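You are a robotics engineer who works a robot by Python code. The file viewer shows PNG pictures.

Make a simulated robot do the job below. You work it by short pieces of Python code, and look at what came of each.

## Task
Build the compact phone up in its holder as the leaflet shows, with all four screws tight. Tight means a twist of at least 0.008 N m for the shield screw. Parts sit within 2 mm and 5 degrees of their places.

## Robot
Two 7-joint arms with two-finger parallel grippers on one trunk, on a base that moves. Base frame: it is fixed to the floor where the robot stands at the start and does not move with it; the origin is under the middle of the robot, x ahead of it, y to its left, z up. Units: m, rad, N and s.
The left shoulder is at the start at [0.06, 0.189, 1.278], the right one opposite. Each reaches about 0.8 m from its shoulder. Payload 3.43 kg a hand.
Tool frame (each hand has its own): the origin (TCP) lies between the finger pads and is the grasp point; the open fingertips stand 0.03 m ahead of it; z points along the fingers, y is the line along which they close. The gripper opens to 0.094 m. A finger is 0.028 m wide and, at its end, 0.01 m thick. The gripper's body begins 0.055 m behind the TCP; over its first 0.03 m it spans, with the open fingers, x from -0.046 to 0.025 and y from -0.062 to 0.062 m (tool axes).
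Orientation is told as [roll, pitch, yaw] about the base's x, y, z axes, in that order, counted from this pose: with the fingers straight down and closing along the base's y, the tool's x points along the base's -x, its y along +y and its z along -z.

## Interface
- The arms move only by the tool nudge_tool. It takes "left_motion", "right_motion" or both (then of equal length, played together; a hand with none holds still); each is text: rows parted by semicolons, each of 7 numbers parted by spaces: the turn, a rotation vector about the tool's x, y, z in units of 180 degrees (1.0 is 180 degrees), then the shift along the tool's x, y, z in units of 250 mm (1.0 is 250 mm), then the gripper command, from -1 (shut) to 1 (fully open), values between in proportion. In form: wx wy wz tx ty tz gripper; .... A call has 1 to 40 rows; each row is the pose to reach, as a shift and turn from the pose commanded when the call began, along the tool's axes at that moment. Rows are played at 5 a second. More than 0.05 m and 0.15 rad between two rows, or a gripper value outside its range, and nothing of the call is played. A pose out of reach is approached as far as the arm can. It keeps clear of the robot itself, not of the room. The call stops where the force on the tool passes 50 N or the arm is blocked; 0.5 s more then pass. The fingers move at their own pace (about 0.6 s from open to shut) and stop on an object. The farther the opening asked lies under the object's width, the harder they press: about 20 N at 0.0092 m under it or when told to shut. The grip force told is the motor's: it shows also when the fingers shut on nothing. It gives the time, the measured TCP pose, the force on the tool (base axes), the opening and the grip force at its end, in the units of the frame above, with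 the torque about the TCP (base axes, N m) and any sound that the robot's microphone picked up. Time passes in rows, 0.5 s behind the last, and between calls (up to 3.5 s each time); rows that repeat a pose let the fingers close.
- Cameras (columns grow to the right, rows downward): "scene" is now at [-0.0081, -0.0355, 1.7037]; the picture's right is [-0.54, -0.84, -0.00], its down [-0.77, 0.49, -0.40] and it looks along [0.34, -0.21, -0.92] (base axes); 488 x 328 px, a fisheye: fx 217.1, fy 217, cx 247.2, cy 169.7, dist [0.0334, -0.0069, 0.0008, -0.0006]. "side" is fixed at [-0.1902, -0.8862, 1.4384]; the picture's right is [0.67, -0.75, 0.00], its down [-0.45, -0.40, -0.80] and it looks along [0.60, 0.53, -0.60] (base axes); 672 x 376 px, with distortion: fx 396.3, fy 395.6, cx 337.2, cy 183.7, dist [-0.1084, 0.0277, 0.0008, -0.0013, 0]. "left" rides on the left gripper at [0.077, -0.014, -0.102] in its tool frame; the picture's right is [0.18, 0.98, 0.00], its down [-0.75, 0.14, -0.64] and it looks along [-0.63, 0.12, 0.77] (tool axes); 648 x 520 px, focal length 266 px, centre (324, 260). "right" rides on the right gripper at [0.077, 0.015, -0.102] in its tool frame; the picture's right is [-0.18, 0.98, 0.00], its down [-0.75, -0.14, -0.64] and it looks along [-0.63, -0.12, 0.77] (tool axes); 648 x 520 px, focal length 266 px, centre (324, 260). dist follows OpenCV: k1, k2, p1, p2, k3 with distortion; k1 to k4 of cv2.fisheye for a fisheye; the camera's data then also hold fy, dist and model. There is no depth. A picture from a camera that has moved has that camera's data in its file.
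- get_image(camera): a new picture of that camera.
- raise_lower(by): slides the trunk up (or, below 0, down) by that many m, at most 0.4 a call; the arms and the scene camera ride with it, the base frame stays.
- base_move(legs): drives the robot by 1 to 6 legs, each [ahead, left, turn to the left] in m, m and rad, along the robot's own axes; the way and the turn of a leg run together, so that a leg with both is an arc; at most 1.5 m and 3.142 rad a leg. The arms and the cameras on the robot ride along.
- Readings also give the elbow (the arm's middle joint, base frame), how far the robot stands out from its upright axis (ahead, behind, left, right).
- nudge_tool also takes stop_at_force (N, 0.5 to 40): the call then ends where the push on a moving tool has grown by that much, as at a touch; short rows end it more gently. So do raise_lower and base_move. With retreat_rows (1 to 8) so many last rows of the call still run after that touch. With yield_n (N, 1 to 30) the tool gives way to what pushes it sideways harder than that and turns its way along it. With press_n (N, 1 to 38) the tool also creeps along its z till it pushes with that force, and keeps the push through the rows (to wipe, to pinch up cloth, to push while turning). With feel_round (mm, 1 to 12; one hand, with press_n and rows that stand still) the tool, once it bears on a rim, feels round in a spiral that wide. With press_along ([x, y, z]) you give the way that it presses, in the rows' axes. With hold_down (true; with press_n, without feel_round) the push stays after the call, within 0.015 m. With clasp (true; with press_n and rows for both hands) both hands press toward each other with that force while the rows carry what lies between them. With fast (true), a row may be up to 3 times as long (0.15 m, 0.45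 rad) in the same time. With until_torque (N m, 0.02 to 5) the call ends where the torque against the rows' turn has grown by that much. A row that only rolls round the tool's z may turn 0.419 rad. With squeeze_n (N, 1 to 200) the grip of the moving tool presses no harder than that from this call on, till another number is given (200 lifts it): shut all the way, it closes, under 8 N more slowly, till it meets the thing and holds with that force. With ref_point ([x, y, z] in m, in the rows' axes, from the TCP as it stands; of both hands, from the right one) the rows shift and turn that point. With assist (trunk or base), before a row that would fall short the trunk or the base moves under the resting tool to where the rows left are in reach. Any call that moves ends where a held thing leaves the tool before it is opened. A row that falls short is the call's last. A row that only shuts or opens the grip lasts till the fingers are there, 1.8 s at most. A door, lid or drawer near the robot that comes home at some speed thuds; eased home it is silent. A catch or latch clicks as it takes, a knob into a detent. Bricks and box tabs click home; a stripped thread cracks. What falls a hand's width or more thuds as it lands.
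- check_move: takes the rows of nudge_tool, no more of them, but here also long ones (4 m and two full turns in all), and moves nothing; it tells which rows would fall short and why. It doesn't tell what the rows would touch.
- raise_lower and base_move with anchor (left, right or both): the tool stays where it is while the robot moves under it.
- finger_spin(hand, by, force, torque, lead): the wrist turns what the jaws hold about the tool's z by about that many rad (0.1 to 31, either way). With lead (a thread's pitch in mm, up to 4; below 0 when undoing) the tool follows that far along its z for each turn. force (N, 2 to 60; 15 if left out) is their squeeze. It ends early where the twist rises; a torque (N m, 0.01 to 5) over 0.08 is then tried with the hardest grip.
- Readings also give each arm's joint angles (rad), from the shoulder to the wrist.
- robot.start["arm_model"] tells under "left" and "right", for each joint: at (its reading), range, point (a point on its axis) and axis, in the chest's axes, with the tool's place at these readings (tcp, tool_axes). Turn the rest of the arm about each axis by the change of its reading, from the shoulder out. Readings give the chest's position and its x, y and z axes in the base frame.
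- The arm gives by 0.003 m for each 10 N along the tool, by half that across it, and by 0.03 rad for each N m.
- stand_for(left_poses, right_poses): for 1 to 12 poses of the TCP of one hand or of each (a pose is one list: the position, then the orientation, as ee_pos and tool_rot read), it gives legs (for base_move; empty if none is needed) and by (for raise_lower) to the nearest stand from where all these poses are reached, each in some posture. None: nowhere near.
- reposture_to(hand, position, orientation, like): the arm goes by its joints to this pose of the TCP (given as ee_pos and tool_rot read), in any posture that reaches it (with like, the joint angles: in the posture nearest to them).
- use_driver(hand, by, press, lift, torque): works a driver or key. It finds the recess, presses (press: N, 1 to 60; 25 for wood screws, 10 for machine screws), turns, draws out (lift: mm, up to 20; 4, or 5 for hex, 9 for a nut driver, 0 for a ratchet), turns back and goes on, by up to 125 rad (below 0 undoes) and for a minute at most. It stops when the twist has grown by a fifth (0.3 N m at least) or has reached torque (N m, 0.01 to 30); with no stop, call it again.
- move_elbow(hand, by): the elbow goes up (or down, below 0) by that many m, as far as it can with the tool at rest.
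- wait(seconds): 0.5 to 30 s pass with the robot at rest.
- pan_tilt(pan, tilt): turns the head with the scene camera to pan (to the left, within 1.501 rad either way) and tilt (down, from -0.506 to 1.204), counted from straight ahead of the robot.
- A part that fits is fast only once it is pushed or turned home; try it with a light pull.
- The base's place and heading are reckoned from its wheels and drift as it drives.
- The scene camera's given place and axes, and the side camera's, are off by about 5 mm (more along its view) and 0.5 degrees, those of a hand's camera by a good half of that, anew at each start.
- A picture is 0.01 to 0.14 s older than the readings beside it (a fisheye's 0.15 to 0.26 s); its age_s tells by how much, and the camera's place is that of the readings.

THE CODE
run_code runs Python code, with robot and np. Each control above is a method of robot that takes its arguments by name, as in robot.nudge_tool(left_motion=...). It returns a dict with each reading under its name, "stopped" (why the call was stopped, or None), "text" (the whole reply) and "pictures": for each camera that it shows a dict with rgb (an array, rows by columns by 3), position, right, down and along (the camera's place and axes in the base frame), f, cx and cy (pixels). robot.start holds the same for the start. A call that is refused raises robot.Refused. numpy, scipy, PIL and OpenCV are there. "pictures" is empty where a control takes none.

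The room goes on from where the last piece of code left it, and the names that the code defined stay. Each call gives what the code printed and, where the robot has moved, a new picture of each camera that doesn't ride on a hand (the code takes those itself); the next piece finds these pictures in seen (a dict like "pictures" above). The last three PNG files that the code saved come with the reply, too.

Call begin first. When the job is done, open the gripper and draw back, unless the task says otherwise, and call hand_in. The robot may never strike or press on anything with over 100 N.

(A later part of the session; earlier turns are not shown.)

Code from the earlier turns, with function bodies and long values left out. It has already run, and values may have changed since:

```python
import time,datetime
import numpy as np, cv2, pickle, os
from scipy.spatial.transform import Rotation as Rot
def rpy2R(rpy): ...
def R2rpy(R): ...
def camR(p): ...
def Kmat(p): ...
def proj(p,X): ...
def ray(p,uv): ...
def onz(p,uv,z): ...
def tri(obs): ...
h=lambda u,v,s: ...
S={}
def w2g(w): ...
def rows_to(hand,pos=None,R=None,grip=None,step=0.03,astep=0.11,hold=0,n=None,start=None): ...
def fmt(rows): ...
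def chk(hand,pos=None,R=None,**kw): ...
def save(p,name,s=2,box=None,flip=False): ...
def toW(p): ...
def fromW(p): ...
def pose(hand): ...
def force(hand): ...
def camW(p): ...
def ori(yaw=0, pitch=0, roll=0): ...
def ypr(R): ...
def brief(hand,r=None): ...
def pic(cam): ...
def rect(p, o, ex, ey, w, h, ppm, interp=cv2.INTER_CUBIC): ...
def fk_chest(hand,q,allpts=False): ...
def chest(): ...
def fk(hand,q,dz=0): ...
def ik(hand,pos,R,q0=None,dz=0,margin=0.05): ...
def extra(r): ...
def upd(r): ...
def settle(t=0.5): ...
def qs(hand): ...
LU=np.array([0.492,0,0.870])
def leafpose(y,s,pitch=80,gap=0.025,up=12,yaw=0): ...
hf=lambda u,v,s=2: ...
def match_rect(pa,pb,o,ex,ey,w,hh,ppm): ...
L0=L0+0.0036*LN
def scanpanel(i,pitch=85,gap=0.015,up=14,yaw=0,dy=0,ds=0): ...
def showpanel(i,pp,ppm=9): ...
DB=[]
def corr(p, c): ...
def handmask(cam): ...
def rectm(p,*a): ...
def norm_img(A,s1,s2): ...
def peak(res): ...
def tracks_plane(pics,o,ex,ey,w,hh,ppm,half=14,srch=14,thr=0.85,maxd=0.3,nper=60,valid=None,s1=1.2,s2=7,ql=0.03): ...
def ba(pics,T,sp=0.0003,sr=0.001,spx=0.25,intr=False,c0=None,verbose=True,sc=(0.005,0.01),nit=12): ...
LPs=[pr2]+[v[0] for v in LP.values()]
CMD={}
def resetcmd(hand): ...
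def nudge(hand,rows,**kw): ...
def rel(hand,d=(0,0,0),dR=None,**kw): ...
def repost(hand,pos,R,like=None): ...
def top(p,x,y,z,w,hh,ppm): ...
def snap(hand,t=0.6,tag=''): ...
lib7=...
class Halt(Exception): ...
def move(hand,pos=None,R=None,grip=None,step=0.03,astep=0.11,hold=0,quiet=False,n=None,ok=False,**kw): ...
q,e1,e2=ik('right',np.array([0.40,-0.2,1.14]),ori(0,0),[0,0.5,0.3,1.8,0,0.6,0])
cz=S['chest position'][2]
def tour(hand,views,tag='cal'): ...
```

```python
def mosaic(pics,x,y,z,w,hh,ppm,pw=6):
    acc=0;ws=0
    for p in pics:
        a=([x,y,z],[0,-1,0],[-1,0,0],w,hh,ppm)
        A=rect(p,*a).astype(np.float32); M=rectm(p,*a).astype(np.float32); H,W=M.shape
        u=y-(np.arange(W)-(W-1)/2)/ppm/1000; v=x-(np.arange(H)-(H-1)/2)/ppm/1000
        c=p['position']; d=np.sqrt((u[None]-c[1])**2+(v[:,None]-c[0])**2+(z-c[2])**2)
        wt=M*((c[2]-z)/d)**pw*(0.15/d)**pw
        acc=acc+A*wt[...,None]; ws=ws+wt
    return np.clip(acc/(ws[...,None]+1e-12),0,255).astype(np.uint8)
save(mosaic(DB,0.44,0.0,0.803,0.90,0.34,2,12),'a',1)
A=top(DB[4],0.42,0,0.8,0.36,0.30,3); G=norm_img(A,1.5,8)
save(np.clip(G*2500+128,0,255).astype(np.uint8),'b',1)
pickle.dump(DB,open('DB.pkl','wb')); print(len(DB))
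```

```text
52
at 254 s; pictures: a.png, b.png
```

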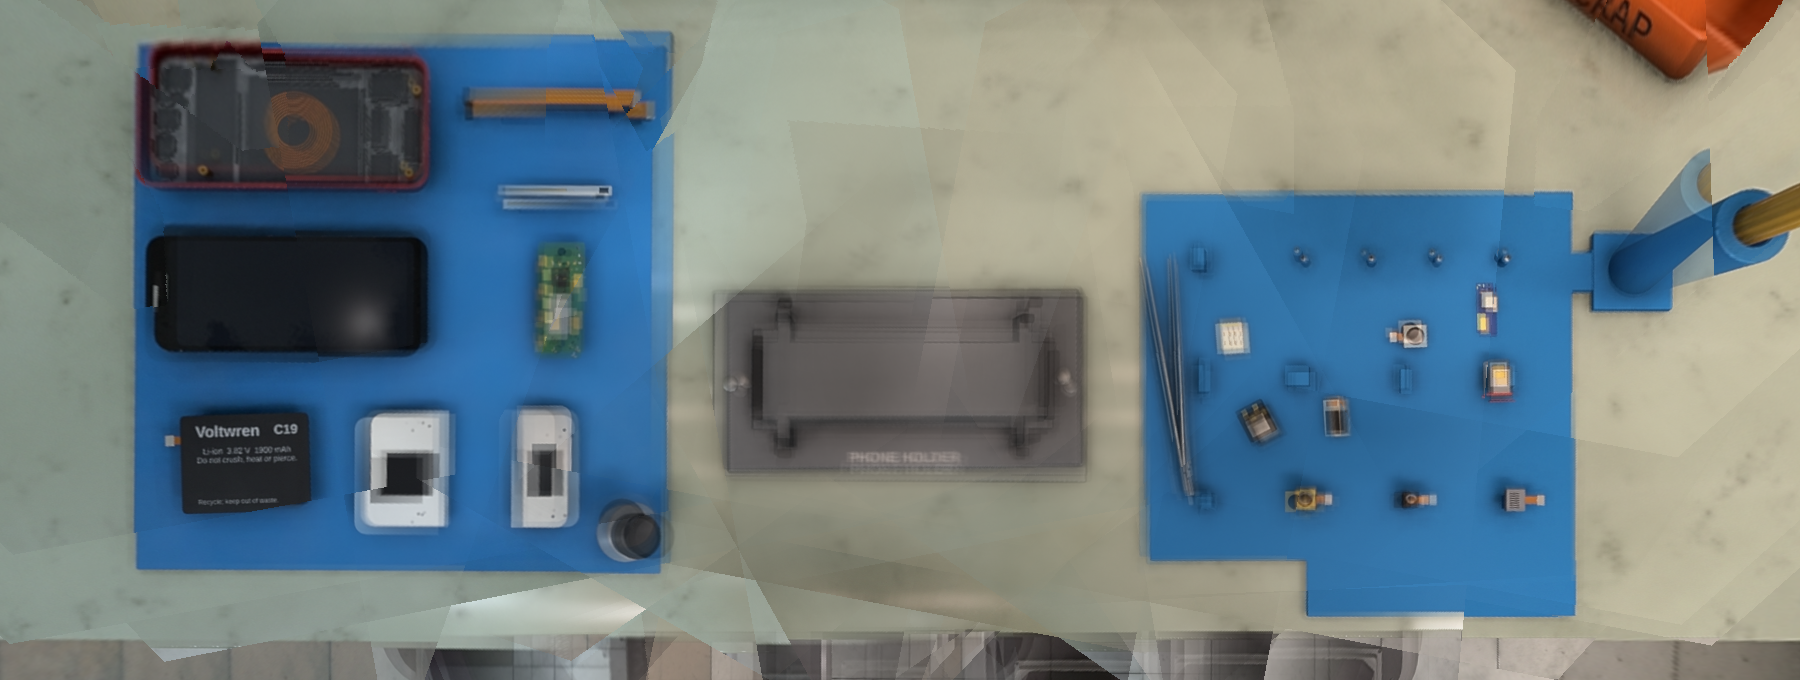

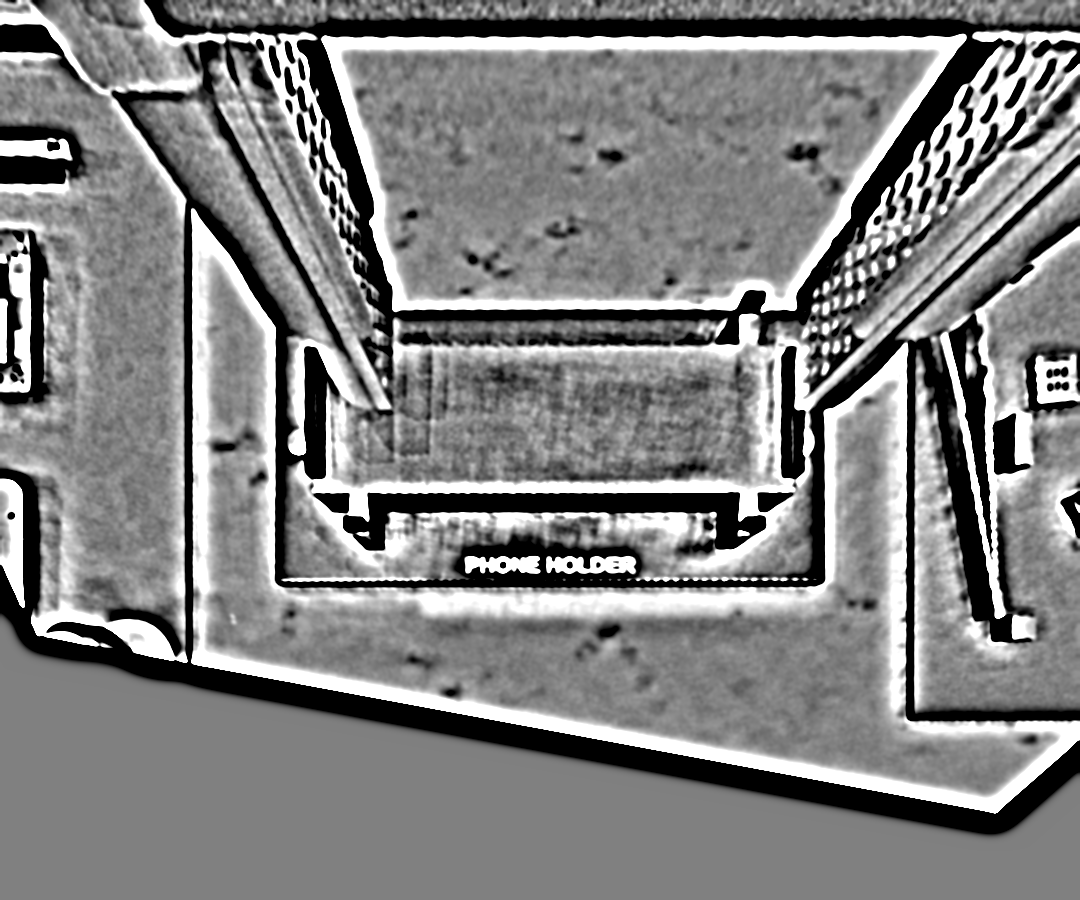

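```python
lib8=r'''
def tablemask(X,A):
    a=A.astype(float); g=a[...,1]
    m=(g>85)&(a[...,2]<g*1.02)&(a[...,0]<g*1.18)&(a[...,0]>g*0.8)&(X[...,0]>0.30)&(X[...,0]<0.615)
    return cv2.erode(m.astype(np.uint8),np.ones((7,7),np.uint8))
def norm_m(A,M,s1,s2):
    g=cv2.cvtColor(A,7).astype(np.float32); M=M.astype(np.float32)
    b=lambda s:cv2.GaussianBlur(g*M,(0,0),s)/(cv2.GaussianBlur(M,(0,0),s)+1e-4)
    m=b(s2); return (b(s1)-m)/(m+10)*M
def planeview(p,o,w,hh,ppm,valid,s1,s2,maxd=0.32,ex=(0,-1,0),ey=(-1,0,0)):
    o=np.asarray(o,float);ex=np.asarray(ex,float);ey=np.asarray(ey,float)
    A=rect(p,o,ex,ey,w,hh,ppm); H,W=A.shape[:2]
    u=(np.arange(W)-(W-1)/2)/ppm/1000; v=(np.arange(H)-(H-1)/2)/ppm/1000
    X=o+u[None,:,None]*ex+v[:,None,None]*ey
    D=X-p['position']; d=np.linalg.norm(D,axis=2); cs=np.abs(D@np.cross(ex,ey))/d
    M=rectm(p,o,ex,ey,w,hh,ppm)*(d<maxd)*(cs>0.5)
    if valid is not None: M=M*valid(X,A)
    M=M.astype(np.uint8)
    return norm_m(A,M,s1,s2),M,(lambda pt:o+(pt[0]-(W-1)/2)/ppm/1000*ex+(pt[1]-(H-1)/2)/ppm/1000*ey)
def tracks2(pics,o,w,hh,ppm,half=11,srch=18,thr=0.85,nper=40,valid=None,s1=1.2,s2=6,minev=0.004,raw=None):
    V=[planeview(p,o,w,hh,ppm,valid,s1,s2) for p in pics]; Gs=[v[0] for v in V]; f=V[0][2]; H,W=Gs[0].shape
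    Ms=[cv2.erode(v[1],np.ones((2*half-3,2*half-3),np.uint8),borderValue=0) for v in V]
    used=np.ones((H,W),np.uint8); T=[]; b=half+srch+1
    used[:b]=0;used[-b:]=0;used[:,:b]=0;used[:,-b:]=0
    for i,p in enumerate(pics):
        c=cv2.goodFeaturesToTrack(Gs[i],nper,0.02,half,mask=Ms[i]*used,blockSize=half)
        if c is None: continue
        for x,y in c[:,0].astype(int):
            tp=Gs[i][y-half:y+half+1,x-half:x+half+1]; obs=[(i,proj(p,f((x,y))))]
            if tp.std()<minev: continue
            for j,q in enumerate(pics):
                if j==i: continue
                if not V[j][1][y-srch:y+srch,x-srch:x+srch].any(): continue
                pk=peak(cv2.matchTemplate(Gs[j][y-half-srch:y+half+srch+1,x-half-srch:x+half+srch+1],tp,cv2.TM_CCOEFF_NORMED))
                if pk and pk[1]>thr:
                    xy=pk[0]-srch+[x,y]
                    if Ms[j][int(round(xy[1])),int(round(xy[0]))]: obs.append((j,proj(q,f(xy))))
            if len(obs)>=3: T.append((f((x,y)),obs)); cv2.circle(used,(int(x),int(y)),int(half*1.2),0,-1)
    return T
def applyD(p,c,d):
    q=corr(p,c); R=Rot.from_rotvec(d[3:]).as_matrix(); t=p['tcp'][0]
    q['position']=t+R@(q['position']-t)+d[:3]
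    for k in('right','down','along'): q[k]=R@q[k]
    q['tcpv']=(t+d[:3],R@p['tcp'][1])
    return q
'''
open('lib8.py','w').write(lib8); exec(lib8)
t0=time.time()
T=tracks2(DB,[0.45,0,0.80],1.0,0.36,2,valid=tablemask,srch=20,thr=0.88)
print(len(T),np.bincount([j for t in T for j,_ in t[1]],minlength=len(DB)),time.time()-t0)
C,D,X,RES=ba(DB,T,sp=0.001,sr=0.003,spx=0.2)
print(np.percentile(X[:,2],[10,50,90]))
for p,d in zip(DB,D): print(p['id'],p['cam'],p['tcp'][0],ypr(p['tcp'][1]),np.round(d*1e3,1))
```

```text
299 [ 52  60  52 103  62  25  25  61  68  92  70  53  68  75  85  85  85  84 110  97 102 110  34  42  57  41  22  28  74  62  79  90  40  74  36  33  12   9  10
  32  65  20  83  75  69  63  58  82  88  78  38  15] 56.87857937812805
obs 3133 pts 299 median px 0.1416294603200935
left mm [1.4916 2.4983 5.5526] mrad [ 1.1804  3.9395 -2.5281] [ 0. -0. -0.] 
   sd [0.3056 0.7863 0.9028 0.8977 1.0735 1.0878] [0.     0.0001 0.0001]
right mm [ 2.4782  0.3932 -2.3939] mrad [ 0.1035 -0.9971 -0.9921] [ 0. -0. -0.] 
   sd [0.244  0.7493 0.8942 0.6805 0.8902 0.9817] [0.     0.0001 0.0001]
pose dev rms mm/mrad [0.5966 0.6057 0.4835 1.3333 1.3846 1.0231]
[0.7996 0.8002 0.8006]
0 right [ 0.4111 -0.1685  0.8835] [  0.17 -10.03   0.11] [ 0.3  1.  -0.2  2.   1.  -0.7]
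1 right [ 0.4674 -0.1721  0.8865] [  0.17 -10.03   0.11] [ 0.2 -0.7  0.3 -1.4 -0.1  0. ]
2 right [ 0.4106 -0.1297  0.8845] [89.9   9.63 -0.06] [-0.4 -0.3 -0.5 -1.9  1.2  2.1]
3 right [ 0.4196 -0.0506  0.9009] [45.03 -0.11  0.11] [-0.4  0.9 -0.6  0.4 -2.   0. ]
4 right [ 0.4197 -0.0087  0.8843] [ 0.06  0.46 -0.06] [-0.2 -0.7 -0.2  2.  -1.4 -0.6]
5 left [0.4206 0.2015 0.8986] [ 0.23 -7.96  0.11] [-0.1  0.9  0.2 -0.2  1.  -0.2]
6 left [0.5297 0.2405 0.8875] [-0.23 -0.11 -0.23] [ 0.5 -0.  -0.3 -1.2  5.2 -2.4]
7 right [ 0.4369 -0.1232  0.8906] [-45.26   0.29  -0.06] [ 0.7  0.3 -0.8 -0.1 -1.7  0.9]
8 right [ 0.4191 -0.1027  0.8915] [-90.41   0.17   0.23] [-0.2  0.   0.4 -1.9  2.2 -1.7]
9 right [ 0.3999 -0.023   0.8908] [-90.41 -14.73  -0.  ] [ 1.5  0.1  0.1  0.8  0.7 -0.5]
10 right [0.3983 0.0296 0.9017] [-50.31  10.14   0.23] [-0.6  0.1 -0.9 -0.5  0.5  0.2]
11 right [ 0.4732 -0.0007  0.8912] [ -4.35 -17.7   -1.03] [ 0.7 -0.6  0.6  0.9  3.3  1.1]
12 right [ 0.3799 -0.0008  0.8915] [ 0.23 14.95 -0.29] [ 1.3 -0.  -0.5 -0.2  1.   2.2]
13 right [0.4511 0.029  0.8993] [ 0.    0.11 19.71] [-0.7  0.1  0.7  0.5 -1.6  0.9]
14 right [0.4496 0.0114 0.9004] [ 0.06 -0.17 10.31] [ 0.8 -0.4  0.6  1.6 -0.8 -0.1]
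15 right [0.4482 0.0253 0.8966] [22.    1.2   6.02] [-0.7 -0.6  0.7  0.9 -0.7 -1. ]
16 right [0.4446 0.0269 0.8955] [28.93  1.72  5.73] [ 0.2 -0.6 -0.3  1.6 -1.3  0.5]
17 right [0.4432 0.0263 0.8943] [29.91  1.49  5.73] [-0.3  0.4  0.5  1.8 -1.   1.1]
18 right [0.4326 0.0044 0.8957] [48.99  2.69  4.81] [ 0.2 -0.9  0.1 -0.1 -1.4 -0.1]
19 right [ 0.4286 -0.039   0.8944] [57.52  2.35  3.84] [-1.3 -0.5  0.2  0.9  1.   0.7]
20 right [ 0.4316 -0.061   0.8936] [56.09  2.35  3.32] [-0.5 -0.1 -0.1 -0.   0.1  0.3]
21 right [ 0.4379 -0.076   0.8912] [51.68  2.29  3.27] [-0.3  0.2 -0.  -1.3  0.1  0.4]
22 right [ 0.4074 -0.205   0.8904] [13.92  0.4   1.26] [ 0.6  0.5 -0.1 -0.5 -0.5 -0.8]
23 right [ 0.4073 -0.1954  0.897 ] [12.43  0.4   1.38] [-0.4 -0.2  0.4 -0.4  0.7 -1.9]
24 right [ 0.5005 -0.2486  0.8844] [ 0.11  0.11 -0.17] [ 0.1 -0.8  0.8 -0.5 -0.2 -1.8]
25 right [ 0.4184 -0.2484  0.8861] [ 0.11  0.11 -0.17] [ 0.5  1.1 -0.4 -0.7 -0.7 -0.2]
26 right [ 0.4384 -0.2194  0.8912] [50.13 -0.11  0.06] [ 0.2  0.7 -0.7 -1.9  1.  -0.3]
27 right [ 0.4205 -0.1999  0.8909] [95.23  0.11  0.17] [-0.5  0.4 -0.7  1.8  0.2  1.5]
28 right [ 0.3996 -0.1204  0.8909] [129.89  -0.23   0.11] [ 0.4  0.8  0.7 -2.7 -1.1 -1.6]
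29 right [ 0.4183 -0.0494  0.8894] [89.95 -0.29  0.23] [ 0.3 -0.6 -0.4 -0.8 -1.4 -0.7]
30 right [0.4196 0.0684 0.8927] [89.95 -0.29  0.23] [ 0.5 -0.1  0.6  0.4 -0.7  0.4]
31 right [0.4495 0.081  0.8891] [45.15 -0.46  0.  ] [ 0.7 -1.  -0.3 -3.  -1.5 -1.1]
32 right [0.4605 0.1212 0.889 ] [-0.   -0.11 -0.29] [ 0.6 -0.4  0.   2.1  0.4  0.2]
33 right [ 0.4393 -0.0203  0.9002] [  0.11  -0.17 -11.97] [-0.  -1.4  0.4 -2.7  0.3  0.6]
34 right [ 0.4209 -0.2012  0.8998] [-69.96   0.29  -0.11] [ 0.3  0.4  0.6 -0.5 -0.8 -0.6]
35 right [ 0.4207 -0.2182  0.9411] [-0.06 -0.11  0.11] [-0.1  0.4 -0.7  0.8  1.3 -0.5]
36 left [0.4519 0.3018 0.8874] [-0.4   0.06  0.11] [ 0.1  0.2 -0.2  0.3  2.  -1.1]
37 left [0.4492 0.2704 0.8931] [59.82  0.52  0.11] [ 0.3 -0.1 -0.1  0.9 -1.2 -1.5]
38 left [0.4506 0.221  0.8923] [89.61  0.29 -0.11] [ 0.7  0.9  0.  -0.1  0.6  0.7]
39 left [0.4974 0.179  0.893 ] [29.68 -0.06  0.34] [-1.   0.4  0.6 -0.9 -0.1 -0.7]
40 left [0.42   0.1402 0.8969] [-40.34  -0.46   0.06] [-0.2 -0.6 -0.6  2.4  0.3  1.1]
41 left [0.4497 0.1996 0.8935] [-90.18  -0.17  -0.17] [ 0.5  0.5 -0.9 -0.4  1.4 -0.6]
42 left [0.4203 0.0812 0.8991] [-130.29   -0.11   -0.06] [-0.5 -0.4  0.7  0.4  0.3 -0.1]
43 left [ 0.4085 -0.0002  0.887 ] [-90.24  -0.11  -0.11] [-0.9  0.   0.3 -2.1 -0.1  0.4]
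44 left [ 0.4195 -0.0591  0.8862] [-45.55  -0.29   0.4 ] [-0.2 -0.9  0.3 -2.   0.9  0.2]
45 left [ 0.4391 -0.0602  0.8876] [-0.57 -0.17  0.57] [ 0.6 -0.7 -0.6 -0.3 -0.3  0.3]
46 left [0.4403 0.021  0.8871] [-0.06 -0.06  0.4 ] [-0.1 -0.6  0.3  2.1 -1.8  1.4]
47 left [0.4197 0.0011 0.8975] [-0.29 -0.17 12.55] [-0.5  0.5  0.1  0.4 -2.8  1.6]
48 left [0.4291 0.0297 0.8973] [59.59 -0.06  0.23] [-0.8  0.4 -0.3  0.8 -0.4  0.8]
49 left [0.4193 0.0609 0.8983] [89.9   0.34  0.06] [ 0.1  0.6 -0.2  0.6  0.7  1. ]
50 left [0.4191 0.1193 0.9176] [-0.17 15.07  0.23] [-1.   0.5 -0.3  0.6  1.4  0.5]
51 left [0.4185 0.2583 0.9381] [-0.46 -0.29  0.23] [-0.9  0.7  0.6  0.4 -0.9 -1.3]
at 254 s; pictures: none, as the robot has not moved
```

```python
DBc=[applyD(p,C[p['cam']],d) for p,d in zip(DB,D)]
T=tracks2(DBc,[0.45,0,0.8002],1.0,0.36,2,valid=tablemask,srch=4,thr=0.85,half=10,minev=0.003)
print(len(T))
TL=tracks_plane(LPs,L0+0.15*LU+[0,0.013,0],[0,-1,0],-LU,0.42,0.30,3,srch=20)
n=len(DB); Tall=T+[(x,[(j+n,uv) for j,uv in ob]) for x,ob in TL]
for intr in (False,True):
    C1,D1,X1,RES=ba(DB+LPs,Tall,sp=0.0006,sr=0.0014,spx=0.2,intr=intr)
    for cam in('left','right'): print(cam,np.mean([d for p,d in zip(DB,D1) if p['cam']==cam],0)*1e3)
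    print(np.percentile(X1[:len(T),2],[10,50,90]))
```

```text
345
obs 4173 pts 663 median px 0.1141345677455573
left mm [1.4321 2.3276 5.6046] mrad [ 0.9002  4.5373 -3.1514] [ 0. -0. -0.] 
   sd [0.1815 0.4053 0.4566 0.4897 0.564  0.5685] [0.     0.0001 0.0001]
right mm [ 2.4687  0.3191 -2.3929] mrad [-0.1798 -0.8169 -1.2296] [ 0. -0. -0.] 
   sd [0.1434 0.3769 0.4431 0.3618 0.4516 0.5038] [0.     0.0001 0.0001]
pose dev rms mm/mrad [0.5452 0.5756 0.5314 1.0344 0.7974 0.8196]
left [-0.2661  0.1252 -0.0048  0.2106  0.1019 -0.0039]
right [ 0.1409 -0.0663  0.0025 -0.1088 -0.0145 -0.1427]
[0.7997 0.8001 0.8009]
obs 4173 pts 663 median px 0.10942789836781681
left mm [1.137  1.9934 5.6361] mrad [ 1.1738  4.0148 -3.0843] [ 0.0019 -0.4913 -0.1974] 
   sd [0.1876 0.4071 0.6747 1.6843 0.5665 0.5694] [0.002  0.0716 0.4411]
right mm [ 2.1754 -0.1002 -2.0069] mrad [ 1.4207 -1.1781 -1.3196] [ 0.0002 -0.5089 -0.6987] 
   sd [0.1461 0.3792 0.4802 0.7364 0.4546 0.5042] [0.0008 0.0506 0.1795]
pose dev rms mm/mrad [0.5453 0.5639 0.5202 0.8222 0.7852 0.758 ]
left [-0.2841  0.1251 -0.0054  0.0775  0.0482 -0.006 ]
right [ 0.1504 -0.0662  0.003   0.004   0.0079 -0.1385]
[0.7994 0.7998 0.8003]
at 254 s; pictures: none, as the robot has not moved
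```

```python
c0={k:np.r_[v[:6],0,-0.5,-0.5] for k,v in C1.items()}
CAL,D1,X1,RES=ba(DB+LPs,Tall,sp=0.00055,sr=0.0009,spx=0.2,intr=False,c0=c0)
DBc=[applyD(p,CAL[p['cam']],d) for p,d in zip(DB,D1)]
Xt=X1[:len(T)]; I,K,r=RES; cnt=np.bincount(K)[:len(T)]
g=(cnt>=6)&(np.abs(Xt[:,2]-0.8)<0.0015); co=np.linalg.lstsq(np.c_[Xt[g,0]-0.42,Xt[g,1],np.ones(g.sum())],Xt[g,2],rcond=None)[0]; print('plane',co, np.std(Xt[g,2]-np.c_[Xt[g,0]-0.42,Xt[g,1],np.ones(g.sum())]@co))
# orthomap of the marbling
MO=np.array([0.45,0,0.8]); MW,MH,MP=1.0,0.36,2
acc=0;ws=0
for p in DBc:
    G,M,f=planeview(p,MO,MW,MH,MP,tablemask,1.2,6); M=cv2.erode(M,np.ones((7,7),np.uint8))
    H,W=M.shape; u=-(np.arange(W)-(W-1)/2)/MP/1000; v=0.45-(np.arange(H)-(H-1)/2)/MP/1000; c=p['position']
    d2=(u[None]-c[1])**2+(v[:,None]-c[0])**2+(0.8-c[2])**2
    wt=M*(0.04/d2)**3; acc=acc+G*wt; ws=ws+wt
MAP=(acc/(ws+1e-9)).astype(np.float32); MAPW=ws
save(np.clip(MAP*2500+128,0,255).astype(np.uint8),'a',0.9)
```

```text
obs 4173 pts 663 median px 0.10988740003094247
left mm [1.1146 2.0316 6.0074] mrad [ 2.3277  4.283  -3.3245] [ 0.  -0.5 -0.5] 
   sd [0.1621 0.3707 0.4196 0.374  0.4436 0.4566] [0.     0.0001 0.0001]
right mm [ 2.1641  0.0338 -2.0654] mrad [ 1.0329 -1.0421 -1.4312] [ 0.  -0.5 -0.5] 
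   sd [0.1295 0.3456 0.4077 0.2725 0.3674 0.4207] [0.     0.0001 0.0001]
pose dev rms mm/mrad [0.5555 0.5726 0.527  0.6886 0.5627 0.6494]
plane [0.0002 0.0007 0.8   ] 0.000198715981159226
at 254 s; pictures: a.png
```

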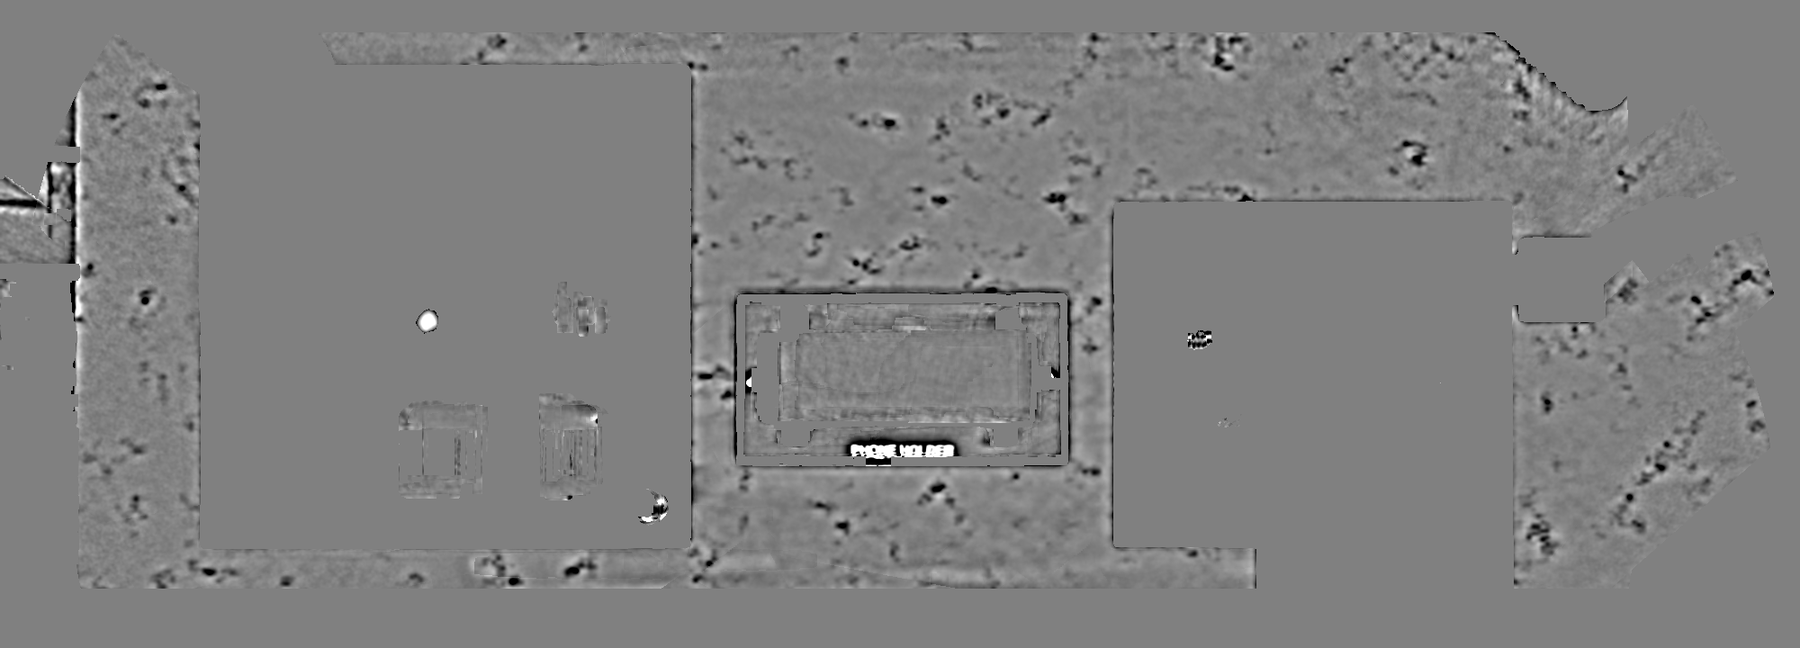

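```python
lib9=r'''
def views_for(pics,X,maxd=0.26,mincos=0.6,r=0.008,cam=None):
    out=[]; X=np.asarray(X,float)
    for p in pics:
        if cam and p['cam']!=cam: continue
        d=p['position']-X; n=np.linalg.norm(d)
        if n>maxd or d[2]/n<mincos: continue
        uv=proj(p,X+np.array([[r,r,0],[-r,r,0],[r,-r,0],[-r,-r,0],[0,0,0]])).round().astype(int)
        if (uv<0).any() or (uv[:,0]>647).any() or (uv[:,1]>519).any(): continue
        if handmask(p['cam'])[uv[:,1],uv[:,0]].all(): out.append(p)
    return out
def sweep(pics,x,y,zs,w,hh,ppm=4,**kw):
    V=views_for(pics,[x,y,np.mean(zs)],r=max(w,hh)/2*0.7,**kw); sc=[]
    if len(V)<2: return None,0,len(V)
    for z in zs:
        G=[]
        for p in V:
            a=top(p,x,y,z,w,hh,ppm).astype(np.float32); a=cv2.GaussianBlur(a,(0,0),1.2); a=a-cv2.GaussianBlur(a,(0,0),6); G.append((a/np.linalg.norm(a)).ravel())
        G=np.array(G); m=G@G.T; sc.append((m.sum()-len(V))/(len(V)*(len(V)-1)))
    i=int(np.argmax(sc)); z=zs[i]
    if 0<i<len(zs)-1: z=z+(zs[1]-zs[0])*0.5*(sc[i-1]-sc[i+1])/(sc[i-1]+sc[i+1]-2*sc[i])
    return round(z,5),round(sc[i],2),len(V)
def grid(A,x,y,ppm,step=0.005,col=(255,255,0),lines=False):
    A=np.ascontiguousarray(A).copy(); H,W=A.shape[:2]; s=ppm*1000
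    for k in range(int(np.ceil((y-W/2/s)/step)),int(np.floor((y+W/2/s)/step))+1):
        u=int(round((W-1)/2-(k*step-y)*s)); cv2.line(A,(u,0),(u,8),col,1); cv2.line(A,(u,H-8),(u,H),col,1); cv2.putText(A,'%d'%round(k*step*1000),(u-14,22),0,0.4,col,1,cv2.LINE_AA)
    for k in range(int(np.ceil((x-H/2/s)/step)),int(np.floor((x+H/2/s)/step))+1):
        v=int(round((H-1)/2-(k*step-x)*s)); cv2.line(A,(0,v),(8,v),col,1); cv2.line(A,(W-8,v),(W,v),col,1); cv2.putText(A,'%d'%round(k*step*1000),(10,v+4),0,0.4,col,1,cv2.LINE_AA)
    return A
def tile(ims,nc):
    hh=max(i.shape[0] for i in ims); w=max(i.shape[1] for i in ims); nr=(len(ims)+nc-1)//nc
    O=np.zeros((nr*(hh+4),nc*(w+4),3),np.uint8)
    for k,i in enumerate(ims): O[k//nc*(hh+4):k//nc*(hh+4)+i.shape[0],k%nc*(w+4):k%nc*(w+4)+i.shape[1]]=i
    return O
def gam(A,g=0.7): return (255*(A/255.)**g).astype(np.uint8)
'''
open('lib9.py','w').write(lib9); exec(lib9)
zs=np.arange(0.798,0.835,0.001)
px=lambda u,v:(0.44-(v-339.5)/2000,-(u-899.5)/2000)
items={'matRcorner':(1147,196,.012),'matRc2':(1149,560,.012),'matLc':(664,570,.012),'cage':(1233,337,.012),'speaker':(1258,421,.012),'motor':(1336,416,.012),'cam1':(1411,334,.012),'port':(1487,308,.014),'tray':(1498,380,.012),'cam2':(1303,498,.012),'fcam':(1412,498,.012),'ear':(1516,499,.012),
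'screw':(1369,257,.006),'text':(903,457,.012),'board':(560,300,.02),'aerial':(595,193,.012),'ribbon':(480,103,.012),'shieldS':(545,470,.025),'shieldL':(405,475,.03),'batt':(250,445,.025),'coil':(300,130,.035),'screen':(160,290,.02),'cup':(632,535,.025)}
for n,(u,v,w) in items.items():
    x,y=px(u,v); print(n,round(x,4),round(y,4),sweep(DBc,x,y,zs if n!='cup' else zs+0.01,w,w))
```

```text
matRcorner 0.5118 -0.1237 (np.float64(0.80123), np.float32(0.86), 12)
matRc2 0.3297 -0.1247 (np.float64(0.80109), np.float32(0.85), 9)
matLc 0.3247 0.1177 (np.float64(0.80151), np.float32(0.75), 8)
cage 0.4412 -0.1668 (np.float64(0.80578), np.float32(0.85), 18)
speaker 0.3992 -0.1792 (np.float64(0.80682), np.float32(0.94), 12)
motor 0.4017 -0.2182 (np.float64(0.80605), np.float32(0.93), 10)
cam1 0.4427 -0.2557 (np.float64(0.80684), np.float32(0.86), 7)
port 0.4557 -0.2938 (np.float64(0.80559), np.float32(0.83), 5)
tray 0.4198 -0.2993 (np.float64(0.81205), np.float32(0.89), 9)
cam2 0.3608 -0.2018 (np.float64(0.8145), np.float32(0.8), 11)
fcam 0.3608 -0.2562 (np.float64(0.81289), np.float32(0.73), 8)
ear 0.3603 -0.3083 (np.float64(0.81308), np.float32(0.93), 6)
screw 0.4813 -0.2347 (np.float64(0.81019), np.float32(0.85), 8)
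text 0.3812 -0.0018 (np.float64(0.80607), np.float32(0.93), 25)
board 0.4597 0.1698 (np.float64(0.813), np.float32(0.7), 11)
aerial 0.5132 0.1522 (np.float64(0.8136), np.float32(0.88), 9)
ribbon 0.5583 0.2097 (np.float64(0.81122), np.float32(0.95), 5)
shieldS 0.3748 0.1772 (np.float64(0.81145), np.float32(0.9), 11)
shieldL 0.3722 0.2472 (np.float64(0.81153), np.float32(0.92), 6)
batt 0.3872 0.3247 (np.float64(0.8149), np.float32(0.86), 4)
coil 0.5447 0.2998 (None, 0, 1)
screen 0.4647 0.3698 (np.float64(0.81177), np.float32(0.83), 2)
cup 0.3422 0.1338 (np.float64(0.82931), np.float32(0.35), 9)
at 254 s; pictures: none, as the robot has not moved
```

```python
def avg(pics,x,y,z,w,hh,ppm,pw=4,**kw):
    V=views_for(pics,[x,y,z],r=kw.pop('r',min(w,hh)/2*0.7),**kw)
    ws=[1/np.linalg.norm(p['position']-[x,y,z])**pw*(1 if p['cam']=='right' else 0.5) for p in V]
    return (sum(top(p,x,y,z,w,hh,ppm).astype(np.float32)*k for p,k in zip(V,ws))/sum(ws)).astype(np.uint8)
sm={'cage':(0.4412,-0.1668,0.8058),'speaker':(0.3992,-0.1792,0.8068),'motor':(0.4017,-0.2182,0.806),'cam1':(0.4427,-0.2545,0.8068),'port':(0.4557,-0.2938,0.8050),'tray':(0.4198,-0.2993,0.812),'cam2':(0.3608,-0.204,0.8145),'fcam':(0.3608,-0.258,0.8129),'ear':(0.3603,-0.3103,0.8131)}
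save(tile([grid(avg(DBc,x,y,z,0.03,0.03,15),x,y,15) for n,(x,y,z) in sm.items()],3),'a',1)
```

```text
at 254 s; pictures: a.png
```

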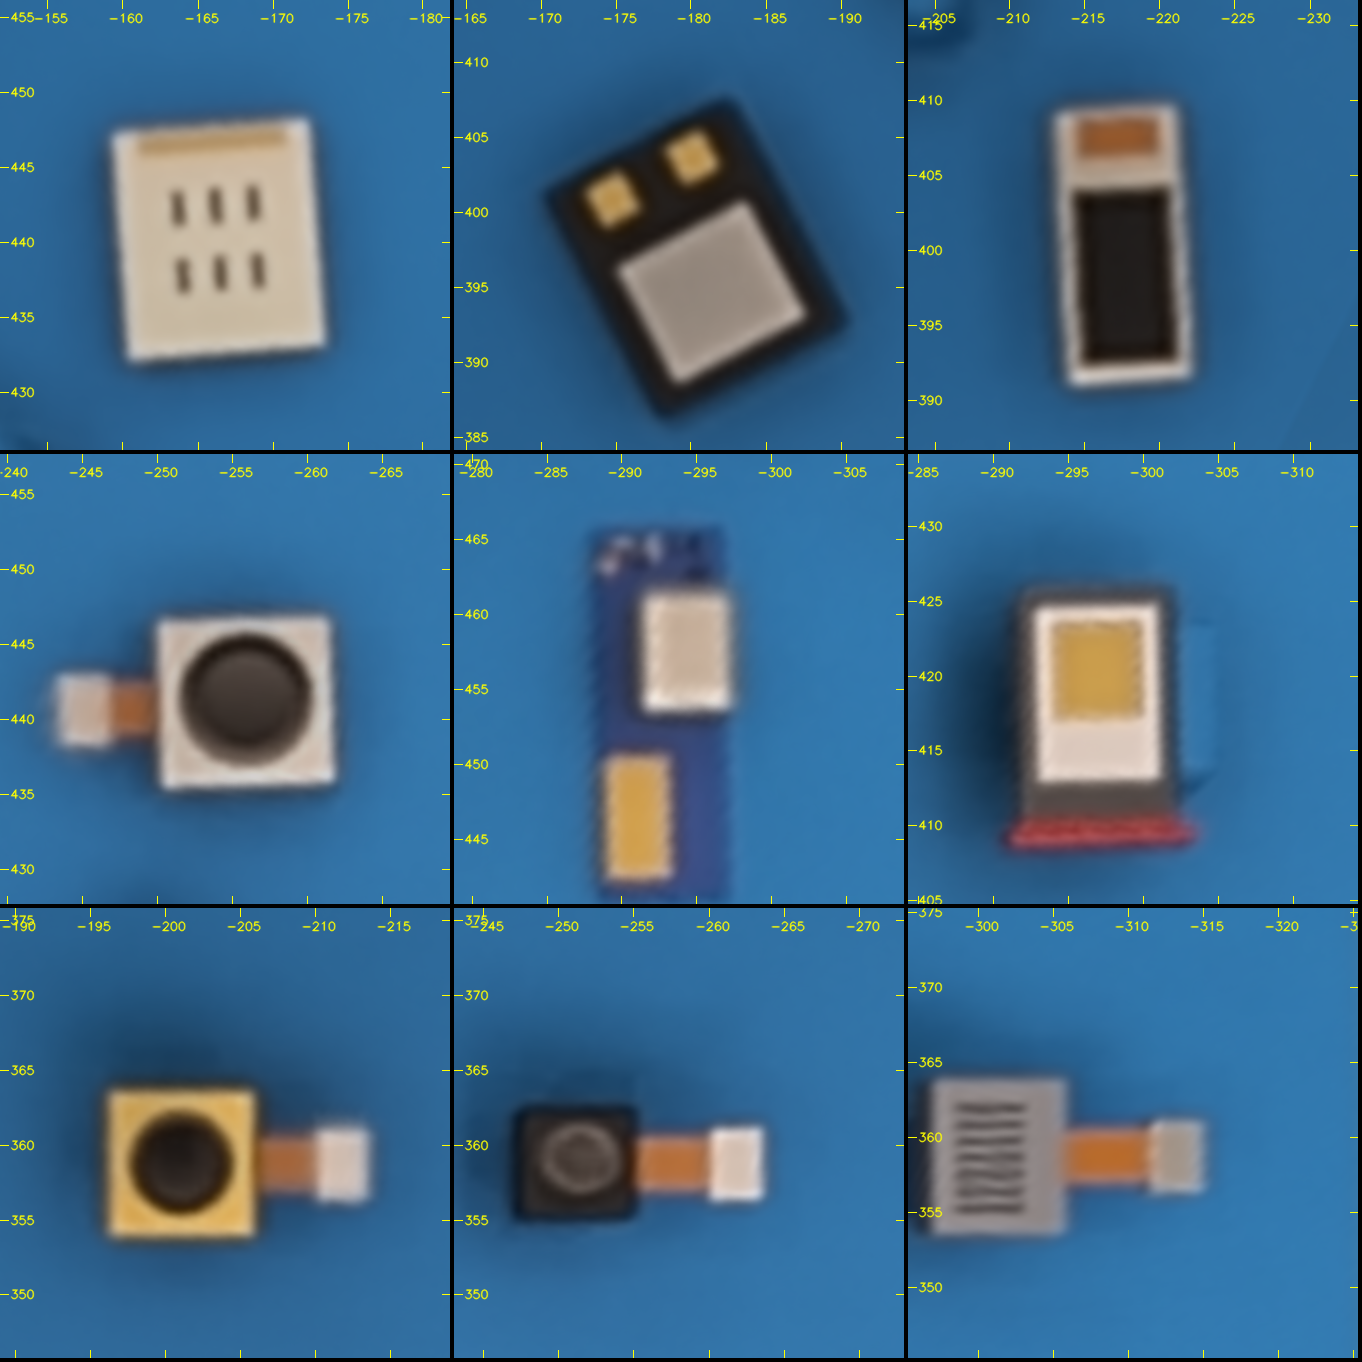

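```python
def snapc(hand,t=0.6,tag=''):
    p=snap(hand,t,tag); return corr(p,CAL[hand])
q,e1,e2=ik('left',np.array([0.42,0.07,0.95]),ori(-90,50),[0.3,0.6,0.3,1.6,-1.2,0.9,-0.5]); print(q,e1,e2)
q,e1,e2=ik('left',np.array([0.42,0.07,0.95]),ori(-90,50),[0.3,0.6,0.3,1.6,1.8,-0.9,-2.5]); print(q,e1,e2)
q,e1,e2=ik('left',np.array([0.42,0.07,0.95]),ori(-70,50),[0.3,0.6,0.3,1.6,1.8,-0.9,-2.5]); print(q,e1,e2)
q,e1,e2=ik('left',np.array([0.42,0.07,0.95]),ori(-70,50),qs('left')); print(q,e1,e2)
print(chk('left',[0.42,0.07,0.95],ori(-75,50)))
```

```text
[ 0.0783  0.7607 -0.2145  2.2113  1.2109  0.9099 -2.6737] 2.9346500638568567 2.7456452596910133
[ 0.0783  0.7607 -0.2145  2.2113  1.2109  0.9099 -2.6737] 2.935151803309042 2.745601216074044
[ 0.0824  0.3486  0.4387  2.0371  1.5615  0.8293 -2.7239] 0.0001215373325755305 0.00010345298930186246
[ 0.0824 -0.177   1.2845  1.4458  1.3217  0.8647 -2.3641] 0.0005190894279603907 0.0003618095470169711
every row is in reach
at 254 s; pictures: scene, side
```

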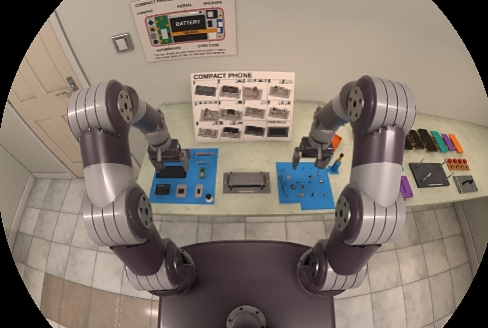

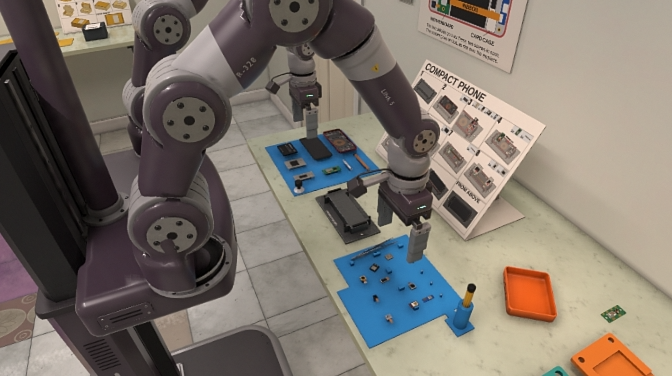

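```python
move('left',[0.43,0.09,0.95],ori(-75,45)); print(qs('left'))
move('right',[0.455,-0.03,0.92],ori(15,0),grip=w2g(0.02))
a=snapc('left',1.0,'fingers'); ra=snapc('right',0,'fingers'); 
move('right',[0.455,-0.03,0.92],ori(105,0))
b=snapc('left',1.0,'fingers'); rb=snapc('right',0,'fingers')
def toolview(p,tcp,ax,off,w=0.07,hh=0.08,ppm=10,cz=0.005):
    t,R=tcp
    if ax=='y': return rect(p,t+R@[0,off,cz],R[:,0],R[:,2],w,hh,ppm)
    return rect(p,t+R@[off,0,cz],R[:,1],R[:,2],w,hh,ppm)
save(a,'a',2,flip=True)
A=toolview(a,ra['tcp'],'y',0.015); B=toolview(b,rb['tcp'],'x',-0.010)
for I_ in (A,B):
    for k in range(-3,4): cv2.line(I_,(350+k*100,0),(350+k*100,15),(255,255,0)); cv2.line(I_,(0,350+k*100),(15,350+k*100),(255,255,0))
save(gam(tile([A,B],2)),'b',1)
```

```text
left p [0.4293 0.0892 0.9488] ypr [-75.8   44.69   0.4 ] F [-0.2 -0.8  0.4] w 0.094 gf 0.1 stop None
[ 0.117  0.122  0.855  1.648  1.206  0.838 -2.431]
right p [ 0.4523 -0.028   0.9207] ypr [14.9   0.06 -0.17] F [ 0.3  0.5 -0.8] w 0.0199 gf 0.1 stop None
right p [ 0.454  -0.0296  0.9201] ypr [105.14  -0.11   0.46] F [ 0.2 -0.2 -0.1] w 0.0199 gf 0.0 stop None
at 265 s; pictures: scene, side, a.png, b.png
```

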